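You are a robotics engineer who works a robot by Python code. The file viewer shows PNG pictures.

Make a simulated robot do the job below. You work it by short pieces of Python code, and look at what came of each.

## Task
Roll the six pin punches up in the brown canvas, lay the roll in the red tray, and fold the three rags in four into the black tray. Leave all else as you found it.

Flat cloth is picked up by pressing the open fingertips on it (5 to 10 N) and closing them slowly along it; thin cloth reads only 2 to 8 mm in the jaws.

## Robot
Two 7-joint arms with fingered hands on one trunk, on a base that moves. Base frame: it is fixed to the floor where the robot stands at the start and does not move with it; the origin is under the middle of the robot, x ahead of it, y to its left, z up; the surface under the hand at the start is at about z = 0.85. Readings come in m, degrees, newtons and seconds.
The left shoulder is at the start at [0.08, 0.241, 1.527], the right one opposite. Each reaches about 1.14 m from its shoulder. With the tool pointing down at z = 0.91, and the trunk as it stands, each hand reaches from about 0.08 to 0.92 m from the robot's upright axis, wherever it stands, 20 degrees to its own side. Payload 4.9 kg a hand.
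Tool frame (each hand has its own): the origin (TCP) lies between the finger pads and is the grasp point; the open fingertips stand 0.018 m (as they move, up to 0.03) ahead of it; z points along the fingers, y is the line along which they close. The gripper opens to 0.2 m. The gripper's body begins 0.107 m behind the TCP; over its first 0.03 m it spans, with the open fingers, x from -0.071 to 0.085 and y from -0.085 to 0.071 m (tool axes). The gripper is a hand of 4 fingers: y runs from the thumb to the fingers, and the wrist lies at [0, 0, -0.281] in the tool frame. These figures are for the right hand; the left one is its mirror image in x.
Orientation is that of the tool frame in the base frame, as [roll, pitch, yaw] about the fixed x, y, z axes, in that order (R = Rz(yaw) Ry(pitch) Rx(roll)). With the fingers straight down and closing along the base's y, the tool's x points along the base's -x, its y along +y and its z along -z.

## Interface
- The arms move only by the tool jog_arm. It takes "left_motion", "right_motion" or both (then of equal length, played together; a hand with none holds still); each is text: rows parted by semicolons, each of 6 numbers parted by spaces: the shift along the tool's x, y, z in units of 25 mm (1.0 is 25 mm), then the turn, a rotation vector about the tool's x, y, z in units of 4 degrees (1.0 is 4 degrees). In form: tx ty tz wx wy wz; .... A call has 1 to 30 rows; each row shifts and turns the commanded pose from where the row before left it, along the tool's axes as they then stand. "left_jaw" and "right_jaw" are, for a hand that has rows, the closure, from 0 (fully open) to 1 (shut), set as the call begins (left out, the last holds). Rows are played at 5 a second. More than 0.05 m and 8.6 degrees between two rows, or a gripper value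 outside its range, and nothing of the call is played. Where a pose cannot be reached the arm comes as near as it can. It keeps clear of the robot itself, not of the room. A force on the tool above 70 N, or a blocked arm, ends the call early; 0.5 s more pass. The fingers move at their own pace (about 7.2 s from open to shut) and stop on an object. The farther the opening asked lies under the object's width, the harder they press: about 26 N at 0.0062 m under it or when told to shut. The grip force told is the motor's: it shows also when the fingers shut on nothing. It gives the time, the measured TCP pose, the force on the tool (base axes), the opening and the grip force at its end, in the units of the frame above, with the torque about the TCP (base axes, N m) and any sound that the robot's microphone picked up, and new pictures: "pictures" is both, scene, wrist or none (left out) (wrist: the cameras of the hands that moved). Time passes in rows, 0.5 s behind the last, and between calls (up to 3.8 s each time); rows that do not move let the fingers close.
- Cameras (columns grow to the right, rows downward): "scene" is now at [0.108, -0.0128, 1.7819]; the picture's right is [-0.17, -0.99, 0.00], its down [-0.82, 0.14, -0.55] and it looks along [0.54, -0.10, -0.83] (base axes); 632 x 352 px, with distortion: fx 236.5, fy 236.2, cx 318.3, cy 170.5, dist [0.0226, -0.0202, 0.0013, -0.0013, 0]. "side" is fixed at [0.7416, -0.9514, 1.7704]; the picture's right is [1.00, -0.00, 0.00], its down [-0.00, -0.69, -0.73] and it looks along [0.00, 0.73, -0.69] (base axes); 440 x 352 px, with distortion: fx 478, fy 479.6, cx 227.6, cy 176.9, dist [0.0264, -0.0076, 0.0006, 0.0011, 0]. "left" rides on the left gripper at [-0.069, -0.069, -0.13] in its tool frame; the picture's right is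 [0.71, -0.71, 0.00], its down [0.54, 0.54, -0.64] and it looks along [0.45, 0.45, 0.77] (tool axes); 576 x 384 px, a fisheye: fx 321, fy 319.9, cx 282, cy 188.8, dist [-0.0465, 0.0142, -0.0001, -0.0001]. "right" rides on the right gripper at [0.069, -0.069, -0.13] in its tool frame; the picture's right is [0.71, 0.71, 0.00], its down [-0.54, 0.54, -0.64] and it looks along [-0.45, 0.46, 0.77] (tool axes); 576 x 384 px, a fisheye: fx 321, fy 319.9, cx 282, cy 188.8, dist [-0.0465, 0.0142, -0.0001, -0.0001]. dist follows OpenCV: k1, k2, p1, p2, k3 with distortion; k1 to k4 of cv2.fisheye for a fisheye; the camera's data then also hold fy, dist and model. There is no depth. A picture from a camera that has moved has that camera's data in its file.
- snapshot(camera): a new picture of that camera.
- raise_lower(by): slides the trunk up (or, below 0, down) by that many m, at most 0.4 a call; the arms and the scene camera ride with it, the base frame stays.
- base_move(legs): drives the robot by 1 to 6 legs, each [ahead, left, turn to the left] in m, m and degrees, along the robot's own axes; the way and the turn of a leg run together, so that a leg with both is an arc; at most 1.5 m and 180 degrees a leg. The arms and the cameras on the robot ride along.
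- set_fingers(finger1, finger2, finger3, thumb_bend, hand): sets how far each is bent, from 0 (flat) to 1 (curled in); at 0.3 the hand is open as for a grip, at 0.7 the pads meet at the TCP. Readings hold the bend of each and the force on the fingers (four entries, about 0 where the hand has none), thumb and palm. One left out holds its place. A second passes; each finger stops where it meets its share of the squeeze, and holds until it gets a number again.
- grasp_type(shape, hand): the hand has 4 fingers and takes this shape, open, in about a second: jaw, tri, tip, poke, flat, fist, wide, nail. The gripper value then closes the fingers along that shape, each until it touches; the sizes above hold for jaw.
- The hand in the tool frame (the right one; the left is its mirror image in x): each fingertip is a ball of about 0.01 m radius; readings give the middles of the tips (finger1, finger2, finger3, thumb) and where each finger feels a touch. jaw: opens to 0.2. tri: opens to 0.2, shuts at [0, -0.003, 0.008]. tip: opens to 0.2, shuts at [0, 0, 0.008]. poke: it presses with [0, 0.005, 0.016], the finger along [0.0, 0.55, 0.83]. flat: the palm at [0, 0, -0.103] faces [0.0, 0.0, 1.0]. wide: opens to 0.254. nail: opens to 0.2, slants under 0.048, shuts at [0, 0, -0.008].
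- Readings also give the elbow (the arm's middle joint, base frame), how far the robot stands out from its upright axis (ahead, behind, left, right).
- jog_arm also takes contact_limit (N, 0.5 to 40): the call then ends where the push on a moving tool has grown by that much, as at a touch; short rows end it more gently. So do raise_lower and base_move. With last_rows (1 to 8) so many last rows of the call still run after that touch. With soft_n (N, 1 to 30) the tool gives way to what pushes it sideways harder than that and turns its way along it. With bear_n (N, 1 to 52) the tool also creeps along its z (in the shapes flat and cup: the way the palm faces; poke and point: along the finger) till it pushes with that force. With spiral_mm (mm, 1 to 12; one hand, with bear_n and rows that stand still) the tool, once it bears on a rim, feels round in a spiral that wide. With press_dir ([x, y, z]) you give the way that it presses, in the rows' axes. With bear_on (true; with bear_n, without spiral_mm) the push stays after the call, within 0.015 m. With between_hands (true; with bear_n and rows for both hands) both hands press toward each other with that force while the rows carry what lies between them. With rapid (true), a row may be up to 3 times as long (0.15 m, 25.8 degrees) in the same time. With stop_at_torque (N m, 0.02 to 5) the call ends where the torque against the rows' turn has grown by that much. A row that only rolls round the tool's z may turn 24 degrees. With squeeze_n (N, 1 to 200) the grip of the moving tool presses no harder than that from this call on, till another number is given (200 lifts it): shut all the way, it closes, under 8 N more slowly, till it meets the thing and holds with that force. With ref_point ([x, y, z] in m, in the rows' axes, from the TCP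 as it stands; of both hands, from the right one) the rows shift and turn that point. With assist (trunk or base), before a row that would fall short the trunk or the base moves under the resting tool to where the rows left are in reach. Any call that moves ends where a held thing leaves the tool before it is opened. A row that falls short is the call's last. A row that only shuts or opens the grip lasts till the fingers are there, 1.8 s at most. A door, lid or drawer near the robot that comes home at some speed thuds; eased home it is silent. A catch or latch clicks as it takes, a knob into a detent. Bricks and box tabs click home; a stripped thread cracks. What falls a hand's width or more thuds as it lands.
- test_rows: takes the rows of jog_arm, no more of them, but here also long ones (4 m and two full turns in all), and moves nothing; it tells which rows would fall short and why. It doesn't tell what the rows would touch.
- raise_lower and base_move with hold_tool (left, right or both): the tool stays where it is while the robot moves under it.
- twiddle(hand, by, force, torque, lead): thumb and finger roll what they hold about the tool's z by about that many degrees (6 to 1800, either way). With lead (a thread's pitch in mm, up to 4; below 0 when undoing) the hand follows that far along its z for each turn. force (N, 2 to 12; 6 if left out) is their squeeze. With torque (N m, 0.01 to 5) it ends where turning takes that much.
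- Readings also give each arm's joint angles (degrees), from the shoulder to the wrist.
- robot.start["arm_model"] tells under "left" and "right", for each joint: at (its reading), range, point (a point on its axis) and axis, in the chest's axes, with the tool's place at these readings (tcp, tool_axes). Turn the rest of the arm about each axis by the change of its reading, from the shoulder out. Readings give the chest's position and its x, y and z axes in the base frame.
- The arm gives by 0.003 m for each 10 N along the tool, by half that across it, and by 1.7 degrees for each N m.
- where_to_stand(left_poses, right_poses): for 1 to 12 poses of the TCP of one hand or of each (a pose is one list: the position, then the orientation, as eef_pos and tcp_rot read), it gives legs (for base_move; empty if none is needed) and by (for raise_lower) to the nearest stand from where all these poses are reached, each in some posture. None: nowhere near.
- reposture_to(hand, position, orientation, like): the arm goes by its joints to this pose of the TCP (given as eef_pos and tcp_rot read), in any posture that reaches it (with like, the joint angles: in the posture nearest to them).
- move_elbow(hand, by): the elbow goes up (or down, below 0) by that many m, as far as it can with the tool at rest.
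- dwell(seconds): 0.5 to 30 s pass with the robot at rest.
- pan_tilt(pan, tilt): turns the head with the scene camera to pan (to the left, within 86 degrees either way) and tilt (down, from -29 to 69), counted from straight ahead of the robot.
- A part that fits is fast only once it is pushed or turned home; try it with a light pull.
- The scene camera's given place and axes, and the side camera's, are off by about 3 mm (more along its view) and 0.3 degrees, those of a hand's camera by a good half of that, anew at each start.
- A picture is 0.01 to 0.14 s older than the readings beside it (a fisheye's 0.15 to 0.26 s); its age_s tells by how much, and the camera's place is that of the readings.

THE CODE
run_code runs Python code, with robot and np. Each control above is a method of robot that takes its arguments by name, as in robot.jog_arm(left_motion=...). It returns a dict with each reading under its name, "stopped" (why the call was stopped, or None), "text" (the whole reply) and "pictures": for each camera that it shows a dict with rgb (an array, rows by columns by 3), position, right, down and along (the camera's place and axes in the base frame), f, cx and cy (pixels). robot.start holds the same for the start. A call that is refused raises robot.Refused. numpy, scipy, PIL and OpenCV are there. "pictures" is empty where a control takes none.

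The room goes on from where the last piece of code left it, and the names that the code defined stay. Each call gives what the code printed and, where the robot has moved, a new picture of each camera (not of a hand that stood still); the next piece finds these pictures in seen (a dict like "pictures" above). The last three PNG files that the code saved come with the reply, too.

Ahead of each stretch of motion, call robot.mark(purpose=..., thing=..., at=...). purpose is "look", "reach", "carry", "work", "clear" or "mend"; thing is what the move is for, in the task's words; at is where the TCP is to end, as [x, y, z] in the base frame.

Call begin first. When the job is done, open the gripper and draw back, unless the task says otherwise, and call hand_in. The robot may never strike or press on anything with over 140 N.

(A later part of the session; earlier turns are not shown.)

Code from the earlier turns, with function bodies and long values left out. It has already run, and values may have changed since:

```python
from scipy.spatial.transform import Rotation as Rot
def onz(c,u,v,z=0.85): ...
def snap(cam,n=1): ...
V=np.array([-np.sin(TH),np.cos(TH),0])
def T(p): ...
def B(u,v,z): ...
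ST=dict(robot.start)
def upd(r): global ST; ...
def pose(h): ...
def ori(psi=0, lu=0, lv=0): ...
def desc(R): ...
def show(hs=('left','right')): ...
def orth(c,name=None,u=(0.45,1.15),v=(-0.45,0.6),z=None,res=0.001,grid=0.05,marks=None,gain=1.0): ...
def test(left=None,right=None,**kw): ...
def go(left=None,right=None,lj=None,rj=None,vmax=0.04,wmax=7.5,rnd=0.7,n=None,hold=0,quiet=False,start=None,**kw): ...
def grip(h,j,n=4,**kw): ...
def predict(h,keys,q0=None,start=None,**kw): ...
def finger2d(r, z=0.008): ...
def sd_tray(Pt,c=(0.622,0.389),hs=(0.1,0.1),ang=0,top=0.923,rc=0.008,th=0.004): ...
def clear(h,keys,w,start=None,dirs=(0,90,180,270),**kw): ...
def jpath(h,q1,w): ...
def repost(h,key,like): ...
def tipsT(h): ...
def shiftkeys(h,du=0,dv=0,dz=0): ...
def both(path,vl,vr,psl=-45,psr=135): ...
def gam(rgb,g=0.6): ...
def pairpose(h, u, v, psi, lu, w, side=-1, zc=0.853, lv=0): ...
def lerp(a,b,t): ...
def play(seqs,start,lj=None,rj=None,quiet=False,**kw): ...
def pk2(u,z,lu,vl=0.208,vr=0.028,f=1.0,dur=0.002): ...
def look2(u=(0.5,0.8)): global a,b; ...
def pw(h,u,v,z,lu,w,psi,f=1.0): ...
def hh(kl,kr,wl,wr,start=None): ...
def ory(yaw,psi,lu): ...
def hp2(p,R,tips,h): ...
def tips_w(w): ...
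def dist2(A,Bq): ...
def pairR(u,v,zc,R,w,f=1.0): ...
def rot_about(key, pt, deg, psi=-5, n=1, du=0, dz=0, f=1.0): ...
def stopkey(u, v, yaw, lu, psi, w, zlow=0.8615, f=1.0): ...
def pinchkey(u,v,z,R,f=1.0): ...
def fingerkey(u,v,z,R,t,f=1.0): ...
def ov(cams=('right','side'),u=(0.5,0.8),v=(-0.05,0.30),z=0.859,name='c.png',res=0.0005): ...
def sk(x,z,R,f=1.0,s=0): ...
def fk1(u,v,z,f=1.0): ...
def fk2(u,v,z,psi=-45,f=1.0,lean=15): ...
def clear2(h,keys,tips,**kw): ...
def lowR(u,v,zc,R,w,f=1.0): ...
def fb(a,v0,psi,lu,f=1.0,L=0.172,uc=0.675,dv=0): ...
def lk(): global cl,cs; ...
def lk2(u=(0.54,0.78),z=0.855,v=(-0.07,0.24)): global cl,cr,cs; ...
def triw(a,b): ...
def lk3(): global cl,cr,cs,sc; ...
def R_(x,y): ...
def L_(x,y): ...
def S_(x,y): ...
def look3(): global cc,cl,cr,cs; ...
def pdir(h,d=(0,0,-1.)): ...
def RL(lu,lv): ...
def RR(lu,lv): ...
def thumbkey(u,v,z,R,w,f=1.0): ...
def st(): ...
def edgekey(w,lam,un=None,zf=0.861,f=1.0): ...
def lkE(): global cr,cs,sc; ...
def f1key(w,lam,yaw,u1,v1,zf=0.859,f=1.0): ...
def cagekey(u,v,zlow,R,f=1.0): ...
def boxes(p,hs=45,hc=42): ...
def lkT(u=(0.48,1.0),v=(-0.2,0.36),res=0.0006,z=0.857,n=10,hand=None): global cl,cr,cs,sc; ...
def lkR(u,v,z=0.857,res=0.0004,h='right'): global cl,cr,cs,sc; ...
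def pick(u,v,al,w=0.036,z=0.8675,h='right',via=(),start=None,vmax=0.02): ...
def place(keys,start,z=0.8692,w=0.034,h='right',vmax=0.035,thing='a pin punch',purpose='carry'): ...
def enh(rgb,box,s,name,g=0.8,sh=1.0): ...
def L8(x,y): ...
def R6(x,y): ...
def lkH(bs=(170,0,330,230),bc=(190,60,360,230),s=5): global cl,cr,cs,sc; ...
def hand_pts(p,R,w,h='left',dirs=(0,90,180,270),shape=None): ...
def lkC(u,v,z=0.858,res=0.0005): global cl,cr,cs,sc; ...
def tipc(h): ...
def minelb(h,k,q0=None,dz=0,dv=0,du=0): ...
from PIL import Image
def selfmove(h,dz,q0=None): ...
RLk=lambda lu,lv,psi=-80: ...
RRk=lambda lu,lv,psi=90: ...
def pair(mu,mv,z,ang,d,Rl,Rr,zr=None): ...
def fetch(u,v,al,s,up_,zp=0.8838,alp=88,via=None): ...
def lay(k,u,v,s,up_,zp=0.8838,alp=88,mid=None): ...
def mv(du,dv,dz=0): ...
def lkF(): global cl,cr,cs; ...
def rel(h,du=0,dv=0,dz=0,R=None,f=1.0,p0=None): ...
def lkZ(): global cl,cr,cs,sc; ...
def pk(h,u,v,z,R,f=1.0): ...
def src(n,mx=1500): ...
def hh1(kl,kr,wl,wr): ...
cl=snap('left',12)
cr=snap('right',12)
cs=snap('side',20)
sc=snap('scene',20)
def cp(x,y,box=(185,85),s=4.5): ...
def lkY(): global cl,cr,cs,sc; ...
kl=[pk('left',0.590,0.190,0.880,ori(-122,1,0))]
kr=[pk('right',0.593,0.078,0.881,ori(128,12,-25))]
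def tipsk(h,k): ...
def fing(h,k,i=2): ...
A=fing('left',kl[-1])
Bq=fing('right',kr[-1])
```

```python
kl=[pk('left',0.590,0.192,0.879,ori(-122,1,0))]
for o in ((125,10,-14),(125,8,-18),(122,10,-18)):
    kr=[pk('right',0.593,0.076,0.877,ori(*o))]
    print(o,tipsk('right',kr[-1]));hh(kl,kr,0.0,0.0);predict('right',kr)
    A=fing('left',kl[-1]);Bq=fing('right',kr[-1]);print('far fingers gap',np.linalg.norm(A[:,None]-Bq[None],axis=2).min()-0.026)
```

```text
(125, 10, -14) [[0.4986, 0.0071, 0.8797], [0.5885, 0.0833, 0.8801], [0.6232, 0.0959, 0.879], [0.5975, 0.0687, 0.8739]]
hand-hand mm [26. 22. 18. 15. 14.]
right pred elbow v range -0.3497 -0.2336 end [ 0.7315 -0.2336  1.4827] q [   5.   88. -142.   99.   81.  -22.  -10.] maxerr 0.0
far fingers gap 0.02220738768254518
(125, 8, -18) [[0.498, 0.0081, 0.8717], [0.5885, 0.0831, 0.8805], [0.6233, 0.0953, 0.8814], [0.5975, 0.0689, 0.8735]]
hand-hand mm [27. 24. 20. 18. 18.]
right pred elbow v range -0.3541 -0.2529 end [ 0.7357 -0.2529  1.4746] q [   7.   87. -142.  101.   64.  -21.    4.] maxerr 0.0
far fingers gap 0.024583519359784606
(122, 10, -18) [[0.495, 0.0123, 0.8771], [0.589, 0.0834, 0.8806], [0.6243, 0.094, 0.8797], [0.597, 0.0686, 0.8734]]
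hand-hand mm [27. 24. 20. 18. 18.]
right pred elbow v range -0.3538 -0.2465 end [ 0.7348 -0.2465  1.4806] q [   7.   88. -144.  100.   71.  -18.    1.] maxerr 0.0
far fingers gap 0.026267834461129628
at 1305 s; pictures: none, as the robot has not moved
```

```python
kr=[pk('right',0.593,0.077,0.877,ori(122,10,-17))]
robot.mark(purpose='mend',thing='brown canvas',at=[float(x) for x in kr[-1][0]])
go(left=kl,right=kr,vmax=0.006,wmax=3,hold=2)
print(np.round(tipsT('left'),4).tolist(),np.round(tipsT('right'),4).tolist())
lkY()
```

```text
t 1307.3 stopped None
left uvz [0.5896 0.1937 0.8872] psi,lu,lv [-1.218e+02  1.100e+00 -1.000e-01] F [0.5, -1.6, -1.1] w 0.1007 grip 0.1 ff [0.1, 0.1, 0.0, 0.1, 0.0, 0.0] 
    elbow [0.2993 0.4559 1.2999] q [55.4, 61.9, -118.8, 108.4, 53.7, -76.0, -74.7]
right uvz [0.5945 0.0724 0.8858] psi,lu,lv [122.1  10.3 -16.6] F [2.3, -1.2, -1.3] w 0.101 grip 0.0 ff [0.0, 0.1, 0.0, 0.1, 0.1, 0.1] 
    elbow [ 0.7391 -0.2976  1.434 ] q [13.7, 81.7, -134.5, 100.7, 72.2, -29.6, -8.3]
    err left [-0.0004  0.0001 -0.0004] 0.26 rows 10
    err right [-0.0002 -0.0004 -0.0006] 0.51 rows 10
    ["left joints allow a turn about the tool's z of: [120.0, -350.0]", "right joints allow a turn about the tool's z of: [230.0, -170.0]", 'stops so far: 1']
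[[0.4902, 0.2549, 0.8824], [0.5849, 0.1836, 0.8785], [0.6366, 0.1652, 0.8775], [0.5942, 0.2006, 0.8787]] [[0.495, 0.0124, 0.8785], [0.589, 0.0833, 0.8806], [0.624, 0.0948, 0.8786], [0.5967, 0.0691, 0.8729]]
at 1308 s; pictures: scene, right, left, side, a.png, b.png, c.png
```

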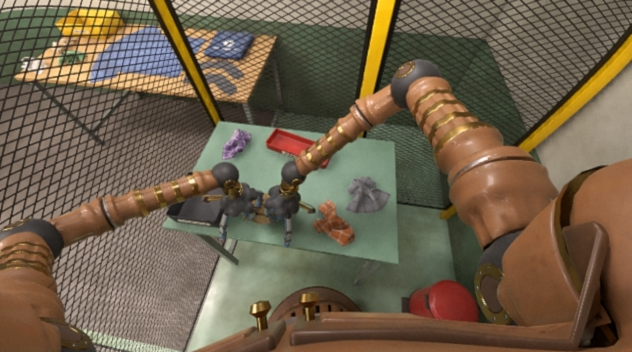

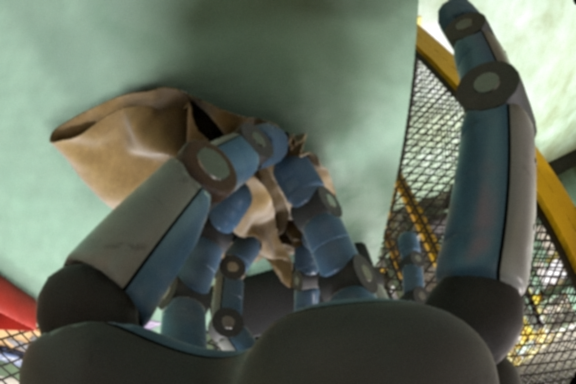

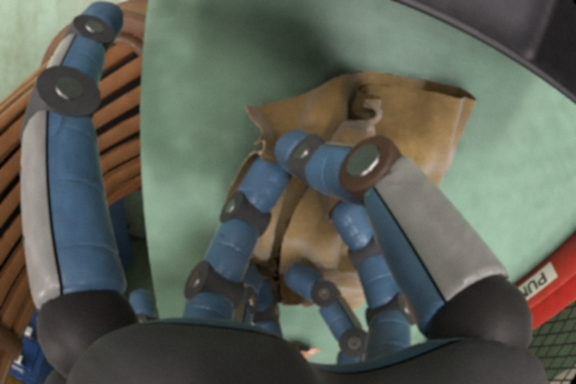

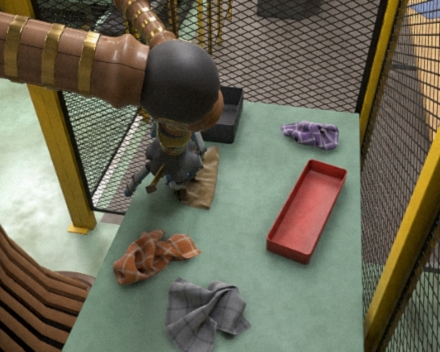

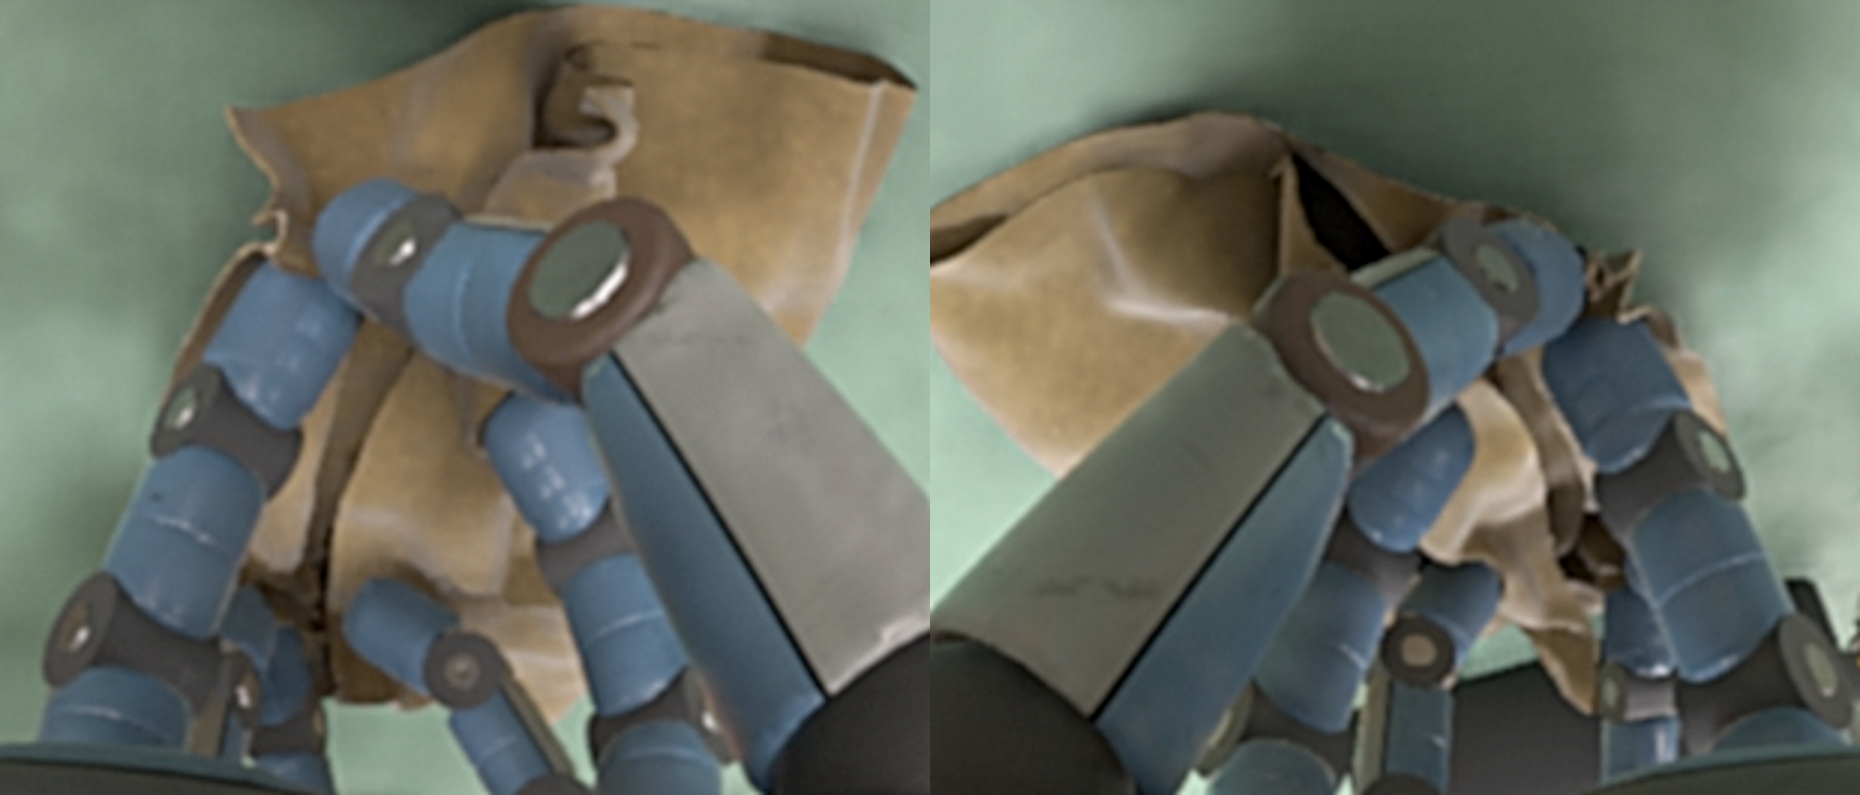

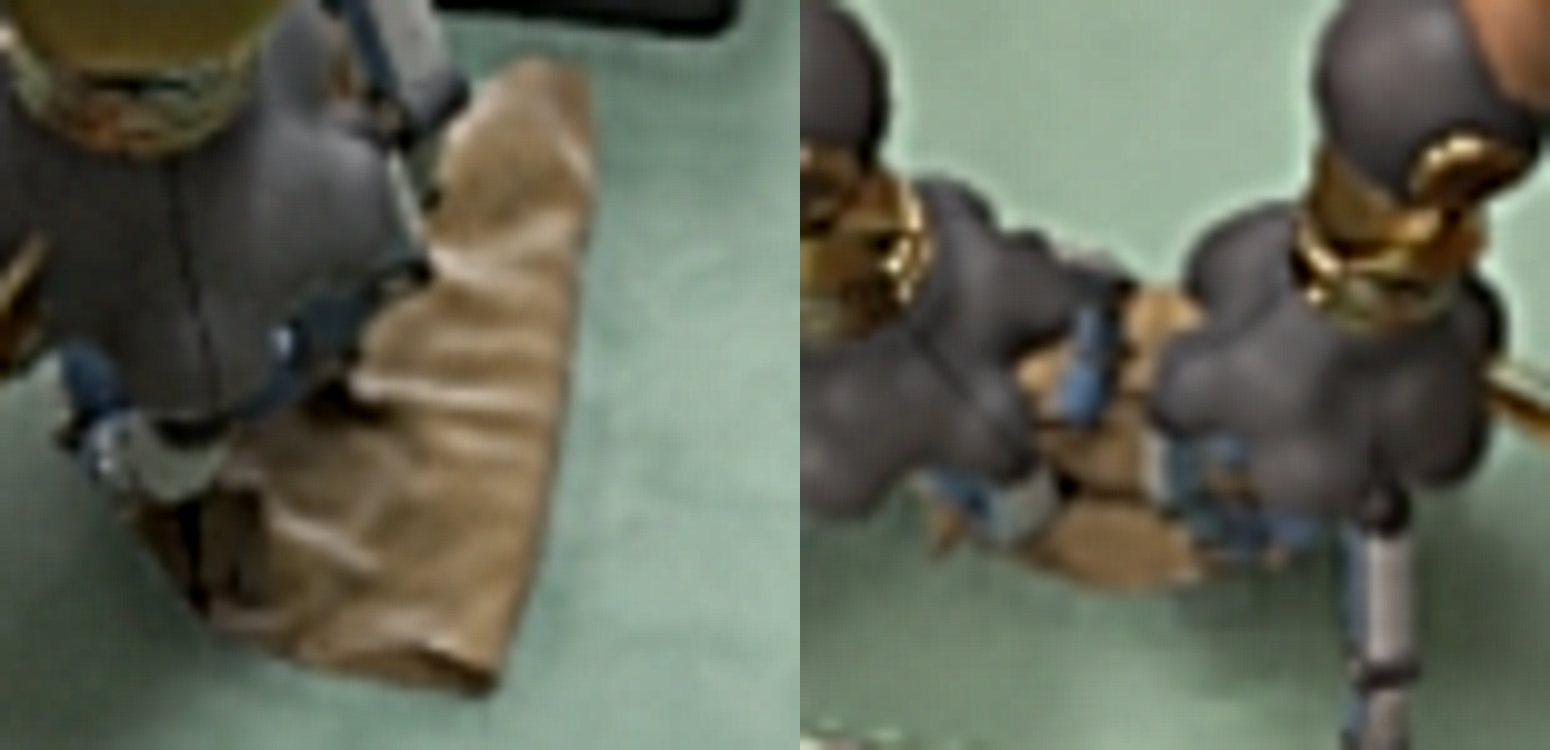

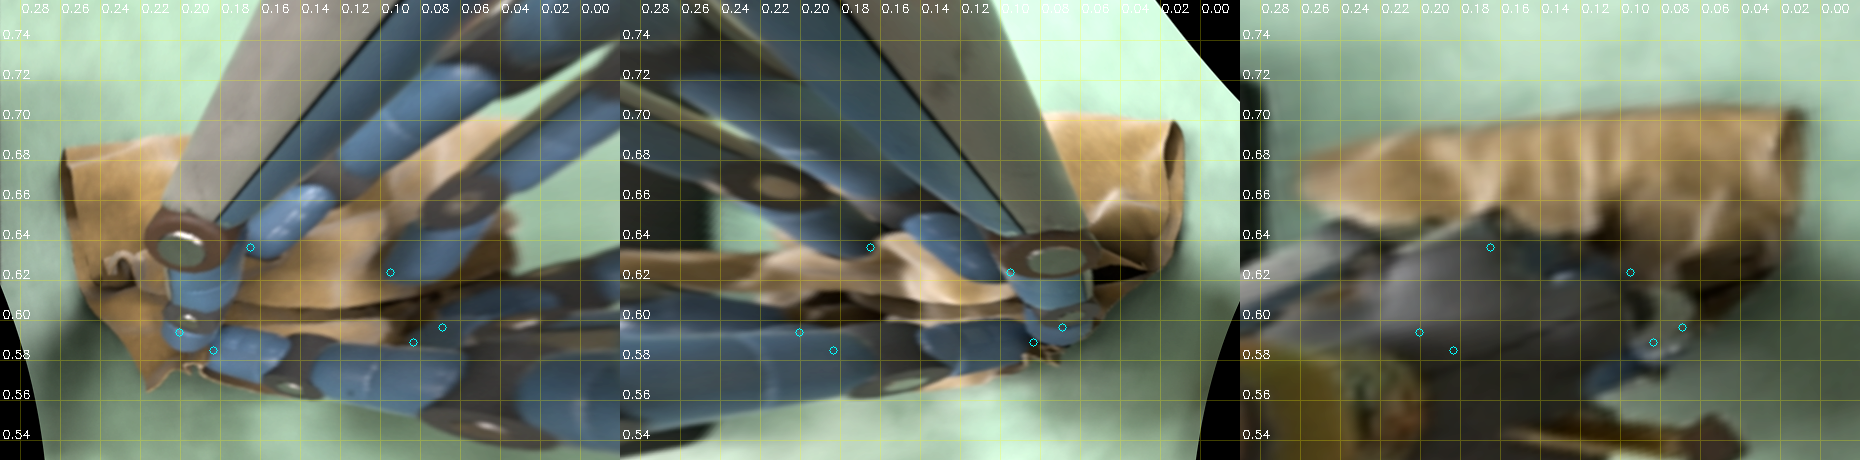

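```python
cl=snap('left',20);cr=snap('right',20)
_=enh(cl['rgb'],(250,175,390,315),8,'a.png',0.9,1.5)
_=enh(cl['rgb'],(300,60,485,190),7,'b.png',0.9,1.5)
_=enh(cr['rgb'],(220,160,320,295),8,'c.png',0.9,1.5)
```

```text
at 1308 s; pictures: a.png, b.png, c.png
```

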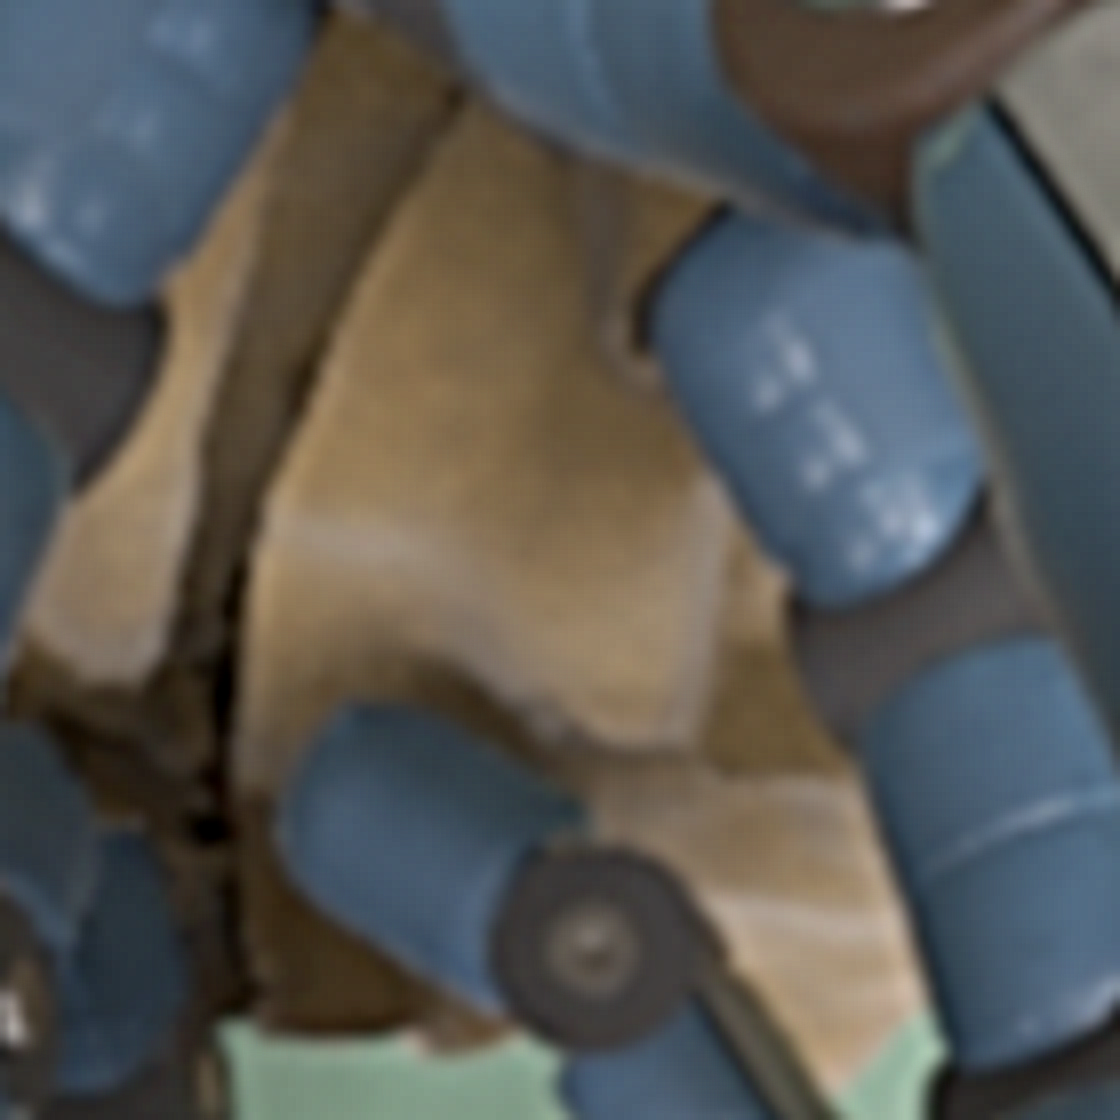

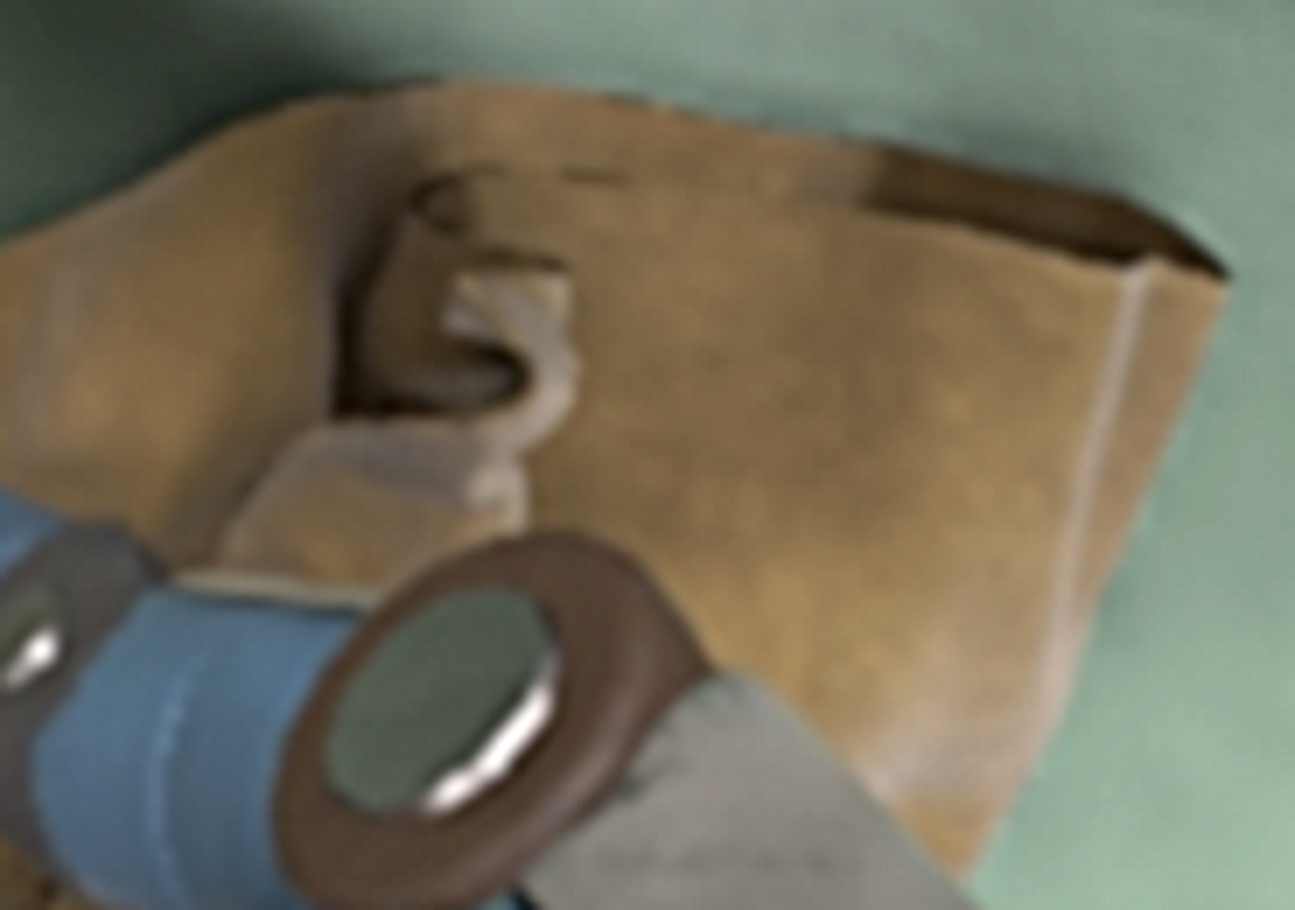

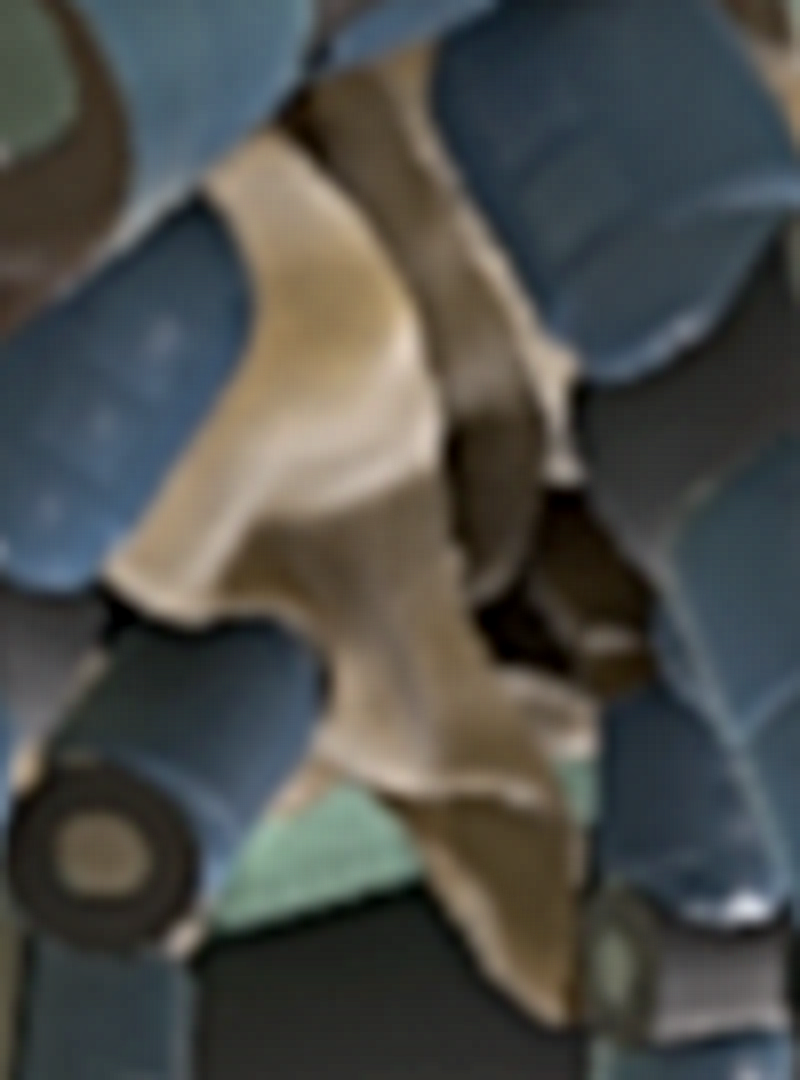

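```python
kl=[pk('left',0.578,0.192,0.881,ori(-124,1,0)),pk('left',0.565,0.192,0.877,ori(-130,2,0))]
kr=[pk('right',0.587,0.077,0.880,ori(121,8,-19)),pk('right',0.580,0.077,0.881,ori(120,6,-21))]
print(tipsk('left',kl[-1]));print(tipsk('right',kr[-1]))
hh(kl,kr,0.0,0.0);clear('left',kl,0.0);predict('left',kl)
A=fing('left',kl[-1]);Bq=fing('right',kr[-1]);print('far fingers gap',np.linalg.norm(A[:,None]-Bq[None],axis=2).min()-0.026)
robot.mark(purpose='mend',thing='brown canvas',at=[float(x) for x in kl[-1][0]])
go(left=kl,right=kr,vmax=0.006,wmax=3,hold=2)
lkY()
```

```text
[[0.4757, 0.2684, 0.8819], [0.5591, 0.1842, 0.877], [0.6077, 0.1586, 0.8754], [0.5709, 0.1998, 0.877]]
[[0.4791, 0.0187, 0.8723], [0.5763, 0.084, 0.8851], [0.6118, 0.0937, 0.886], [0.5837, 0.07, 0.8769]]
hand-hand mm [19. 25. 28.]
left clearance mm black,red,table,lfence,bfence [ 35.1 280.2  15.8 252.2 479.8] at rows [0 0 2 2 0]
left pred elbow v range 0.4594 0.4651 end [0.2958 0.4651 1.3092] q [  56.   64. -121.  110.   55.  -75.  -81.] maxerr 0.0
far fingers gap 0.01953097239418485
t 1309.4 stopped None
left uvz [0.5659 0.1937 0.8856] psi,lu,lv [-130.2    1.8    0.2] F [0.6, -1.8, 0.1] w 0.1007 grip 0.1 ff [0.0, 0.0, 0.0, 0.0, 0.0, 0.0] 
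    elbow [0.2926 0.4648 1.312 ] q [56.5, 63.7, -121.9, 110.6, 53.9, -74.3, -81.2]
right uvz [0.5806 0.0725 0.8907] psi,lu,lv [120.    6.1 -21.4] F [0.2, 0.4, -1.1] w 0.101 grip 0.0 ff [0.0, 0.1, 0.1, 0.1, 0.0, 0.0] 
    elbow [ 0.7304 -0.3501  1.389 ] q [20.8, 75.1, -130.4, 106.2, 52.4, -36.5, 3.1]
    err left [0.0005 0.0001 0.    ] 0.3 rows 8
    err right [-0.0003 -0.      0.0009] 0.37 rows 8
    ["left joints allow a turn about the tool's z of: [110.0, -310.0]", "right joints allow a turn about the tool's z of: [310.0, -210.0]", 'stops so far: 1']
at 1310 s; pictures: scene, right, left, side, a.png, b.png, c.png
```

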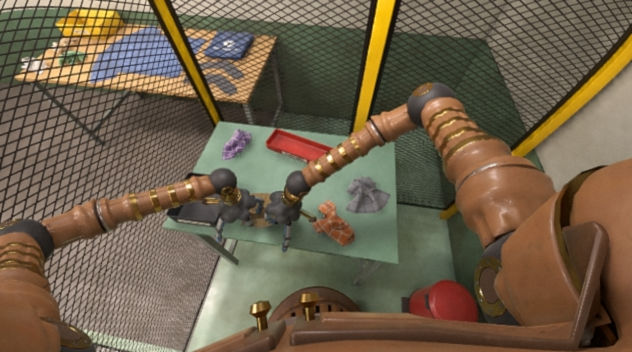

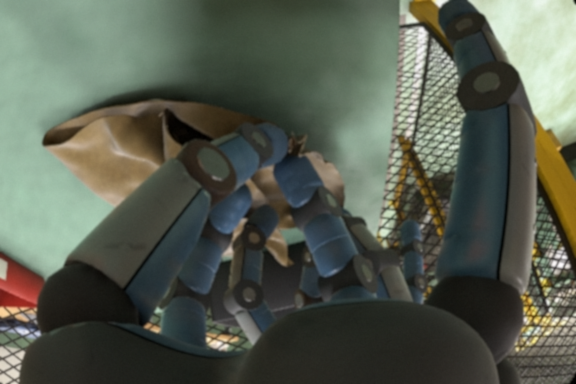

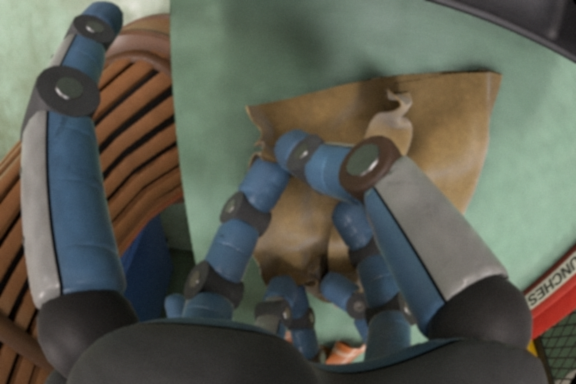

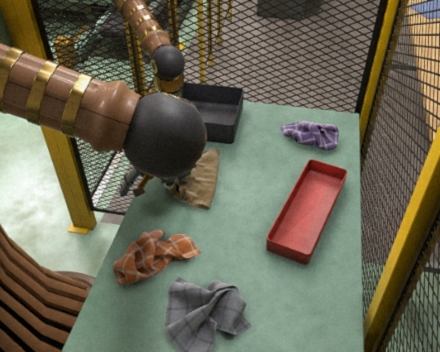

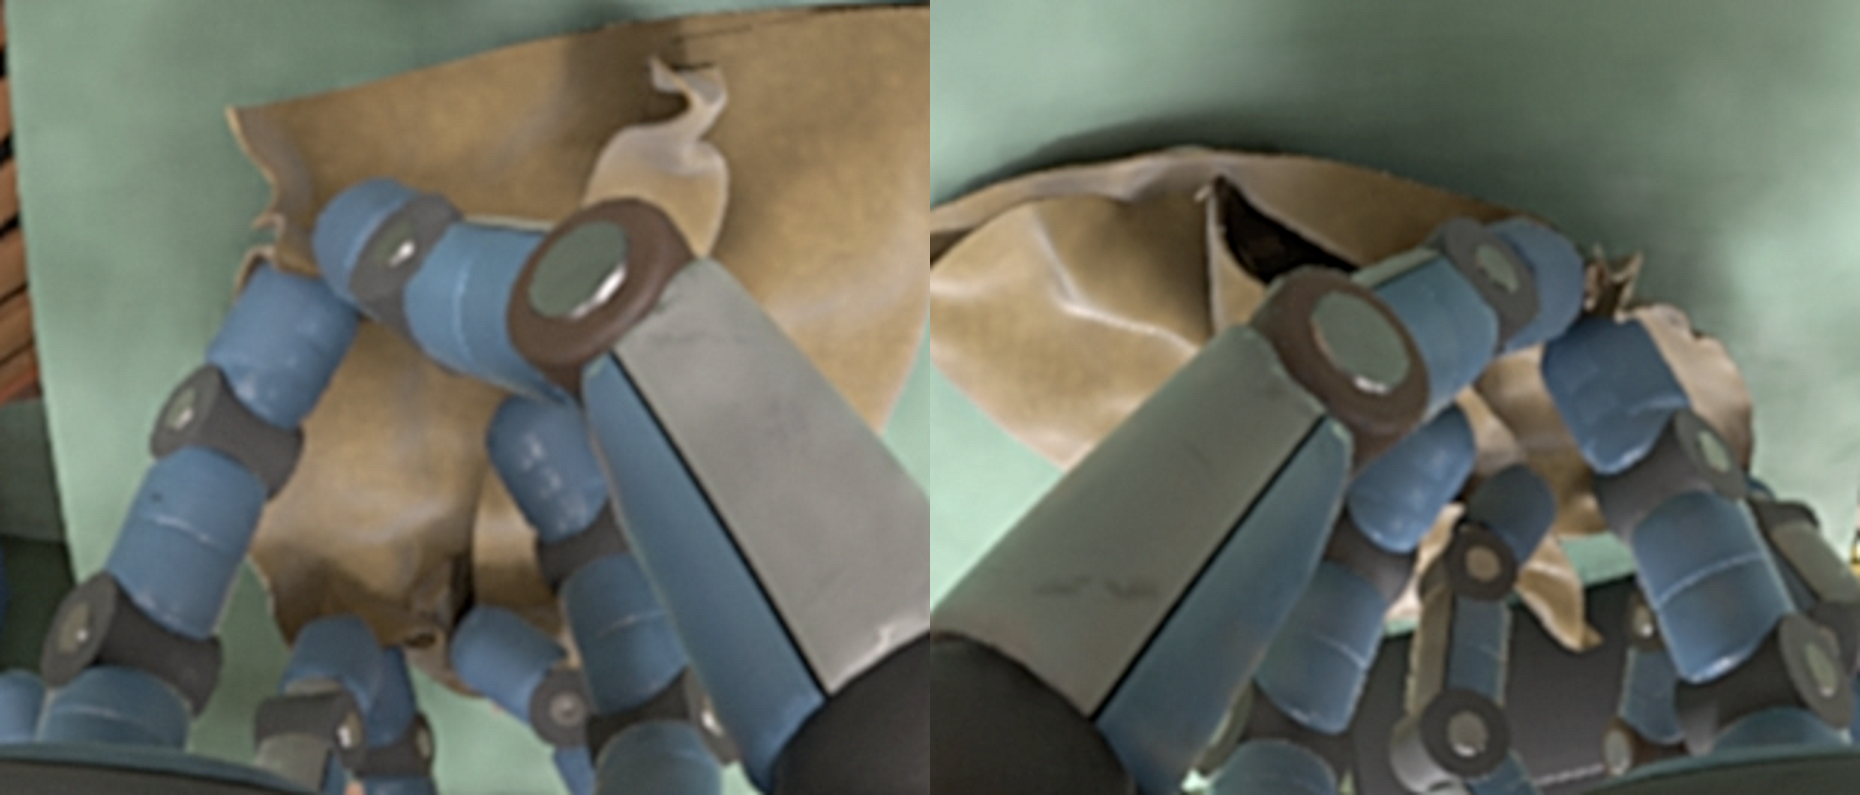

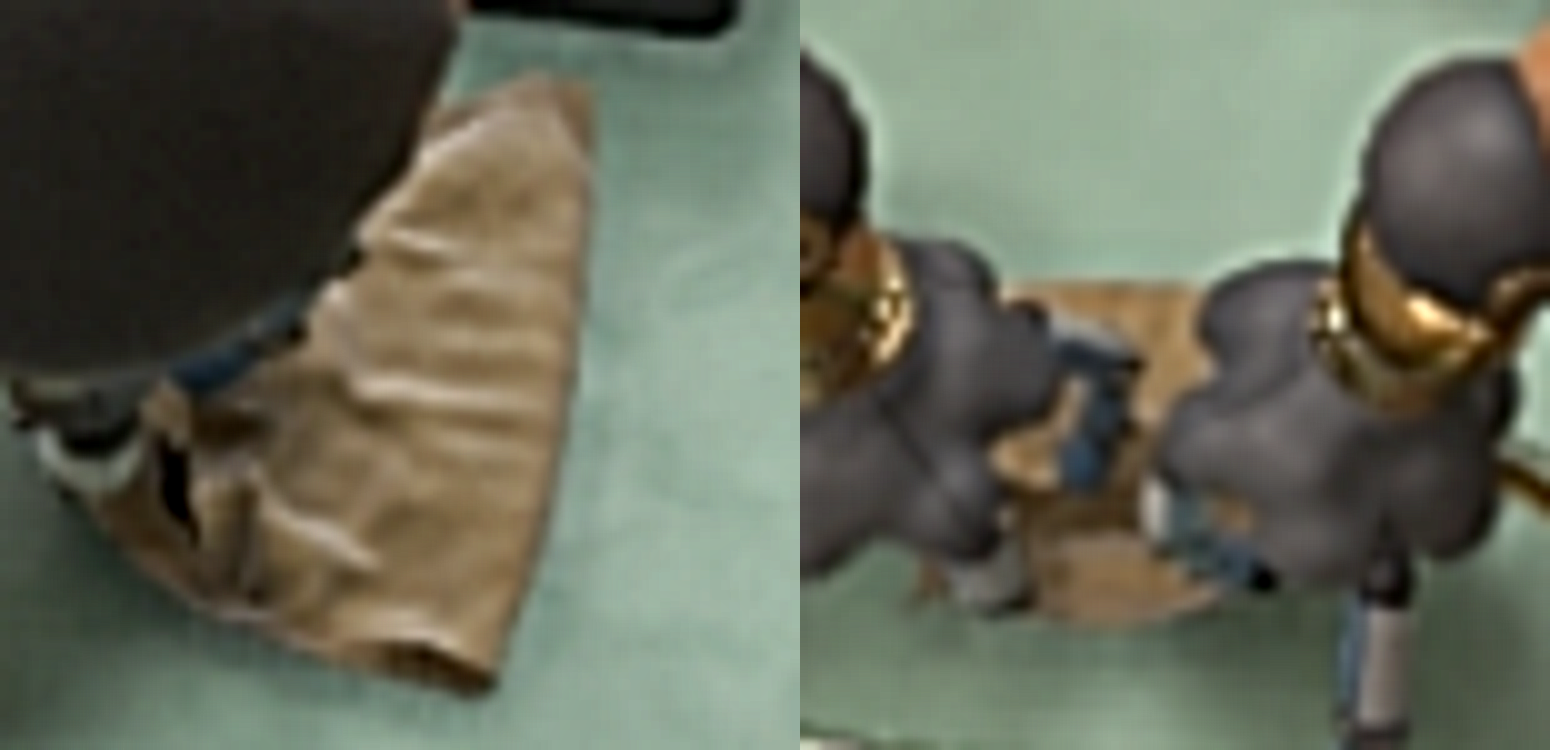

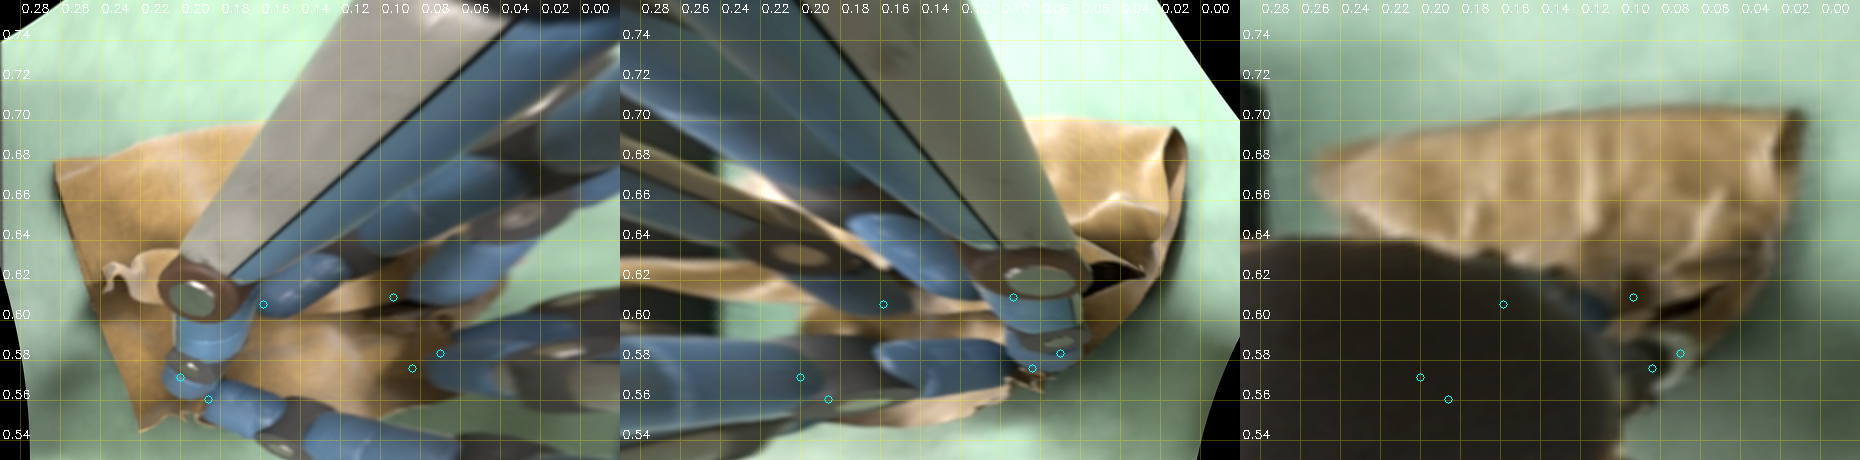

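```python
T3={'left':np.array([0.116,0,0.006]),'right':np.array([-0.116,0,0.006])};CP=np.array([0,0,0.009])
print(ST['left_fingertips'],ST['right_fingertips'])
def fk_(h,F,l,vp,phi,f=1.0):
    # spare finger's tip at F(u,v,z); pinch l degrees above it on the near side, at v=vp; phi = outward roll
    F=np.array(F,float);L=np.linalg.norm(T3[h]-CP);dv=vp-F[1];q=np.sqrt(L*L-dv*dv)
    P=F+np.array([-q*np.cos(np.radians(l)),dv,q*np.sin(np.radians(l))])
    R0=ori(-90,0,phi) if h=='left' else ori(90,0,-phi)
    a=R0.apply(T3[h]-CP);a/=np.linalg.norm(a)
    d0=B(*F)-B(F[0]-q,vp,F[2]);d0/=np.linalg.norm(d0)
    ax=np.cross(a,d0);R1=Rot.from_rotvec(ax/np.linalg.norm(ax)*np.arccos(a@d0))*R0
    R=Rot.from_rotvec(V*np.radians(l))*R1
    return (B(*P)-R.apply(CP),R,f)
FL=(0.711,0.160,0.864);FR=(0.720,0.092,0.864)
ls=(17,27,37,47,55)
kl=[fk_('left',FL,l,0.194,0) for l in ls];kr=[fk_('right',FR,l,0.072,24) for l in ls]
for k,q in zip(kl,kr): print(np.round(T(k[0]+k[1].apply(CP)),3),np.round(T(k[0]+k[1].apply(T3['left'])),3),np.round(desc(k[1])),np.round(T(q[0]+q[1].apply(CP)),3),np.round(T(q[0]+q[1].apply(T3['right'])),3),np.round(desc(q[1])))
s={'left':kl[0][:2],'right':kr[0][:2]}
ST_l,ST_r=ST['left_shape'],ST['right_shape'];ST['left_shape']=ST['right_shape']='tip'
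hh(kl,kr,0.0,0.0);clear('left',kl,0.0);clear('right',kr,0.0)
ST['left_shape'],ST['right_shape']=ST_l,ST_r
predict('left',kl);predict('right',kr)
test(left=kl,right=kr)
```

```text
[[-0.1166, 0.0003, 0.0068], [0.0009, 0.0091, 0.0086], [0.0552, -0.0006, 0.0087], [0.0005, -0.0084, 0.0084]] [[0.1162, -0.0004, 0.0074], [-0.0011, 0.0097, 0.009], [-0.0368, 0.0007, 0.008], [-0.0001, -0.008, 0.0108]]
[0.605 0.194 0.896] [0.711 0.16  0.864] [-107.   18.   -1.] [0.611 0.072 0.897] [0.72  0.092 0.864] [ 97.  22. -24.]
[0.612 0.194 0.914] [0.711 0.16  0.864] [-107.   28.   -1.] [0.618 0.072 0.916] [0.72  0.092 0.864] [ 94.  31. -24.]
[0.622 0.194 0.931] [0.711 0.16  0.864] [-107.   38.   -1.] [0.629 0.072 0.933] [0.72  0.092 0.864] [ 92.  40. -25.]
[0.635 0.194 0.945] [0.711 0.16  0.864] [-107.   48.   -1.] [0.642 0.072 0.948] [0.72  0.092 0.864] [ 90.  50. -27.]
[0.647 0.194 0.955] [0.711 0.16  0.864] [-107.   56.   -1.] [0.654 0.072 0.958] [0.72  0.092 0.864] [ 88.  57. -28.]
hand-hand mm [-12. -12.  -2.  14.  13.  13.  13.  13.  12.  12.  12.]
left clearance mm black,red,table,lfence,bfence [ 32.6 149.2 -10.9 252.9 186.2] at rows [ 3 10 10  0 10]
right clearance mm black,red,table,lfence,bfence [144.2 105.6 -13.6 420.2 187.6] at rows [ 0 10 10  0 10]
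left pred elbow v range 0.2284 0.461 end [0.5298 0.2284 1.3206] q [   7.   63. -104.   33.   97. -116.  -95.] maxerr 0.0
right pred elbow v range -0.4037 -0.341 end [ 0.6801 -0.341   1.2869] q [  21.   58. -103.   56.  133.  -80.  -49.] maxerr 0.0
11 rows: every row is in reach
left fingertips at the last pose, as now bent (base frame): [[0.619, 0.119, 1.049], [0.669, 0.066, 0.957], [0.697, 0.055, 0.911], [0.674, 0.083, 0.953]]
right fingertips at the last pose, as now bent (base frame): [[0.592, -0.057, 1.053], [0.661, -0.038, 0.96], [0.679, -0.044, 0.928], [0.652, -0.052, 0.954]]
at 1310 s; pictures: scene, side
```

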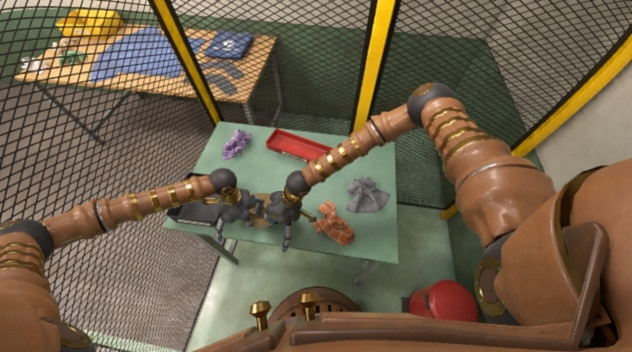

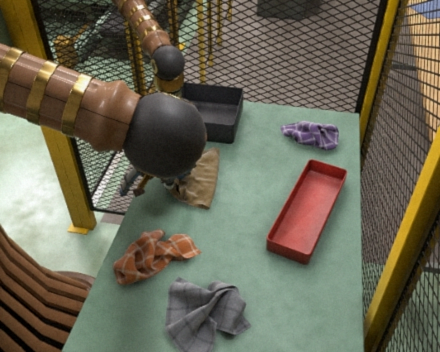

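```python
kl=[pk('left',0.572,0.193,0.890,ori(-126,0,0)),pk('left',0.597,0.193,0.896,ori(-107,2,0))]
kr=[pk('right',0.584,0.076,0.890,ori(116,4,-22)),pk('right',0.602,0.074,0.896,ori(100,5,-24))]
hh(kl,kr,0.0,0.0);clear('left',kl,0.0);predict('left',kl)
robot.mark(purpose='work',thing='pin punches',at=[float(x) for x in kl[-1][0]])
go(left=kl,right=kr,vmax=0.008,wmax=4,quiet=True)
grip(('left','right'),1.0,10)
lkY()
for h in ('left','right'):
    t=np.array(ST[h+'_fingertips']);print(h,'gap',round(np.linalg.norm(t[1]-t[3]),4),np.round(tipsT(h),3).tolist())
```

```text
hand-hand mm [27. 22. 17. 14. 13.]
left clearance mm black,red,table,lfence,bfence [ 34.7 264.9  21.5 252.3 456.9] at rows [4 4 0 0 4]
left pred elbow v range 0.45 0.4652 end [0.2971 0.45   1.2884] q [  55.   60. -115.  107.   55.  -80.  -63.] maxerr 0.0
t 1314.1 stopped None
left uvz [0.5965 0.1932 0.9045] psi,lu,lv [-106.8    1.8   -0.2] F [-0.6, -1.5, 0.3] w 0.0 grip 11.4 ff [0.0, 0.0, 0.0, 0.0, 0.1, 0.0] 
    elbow [0.2943 0.4499 1.288 ] q [56.1, 59.7, -115.0, 108.7, 53.7, -80.8, -61.9]
right uvz [0.603  0.0684 0.9043] psi,lu,lv [ 99.9   4.7 -23.8] F [1.1, 0.2, -0.3] w 0.0 grip 11.6 ff [0.1, 0.1, 0.1, 0.0, 0.0, 0.0] 
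    elbow [ 0.7197 -0.3977  1.362 ] q [27.7, 71.2, -126.0, 107.3, 51.6, -40.4, 15.5]
   tips [[-0.116, 0.0002, 0.0063], [0.0013, 0.0104, 0.0093], [0.1155, -0.0001, 0.0061], [0.0005, -0.0084, 0.0084]]
   tips [[0.1164, 0.0004, 0.0059], [-0.0006, 0.0117, 0.0115], [-0.1162, 0.0, 0.0062], [0.0003, -0.006, 0.0112]]
left gap 0.0188 [[0.485, 0.226, 0.902], [0.594, 0.183, 0.895], [0.707, 0.16, 0.895], [0.599, 0.201, 0.896]]
right gap 0.0177 [[0.488, 0.051, 0.9], [0.601, 0.084, 0.899], [0.717, 0.091, 0.898], [0.603, 0.068, 0.892]]
at 1314 s; pictures: scene, right, left, side, a.png, b.png, c.png
```

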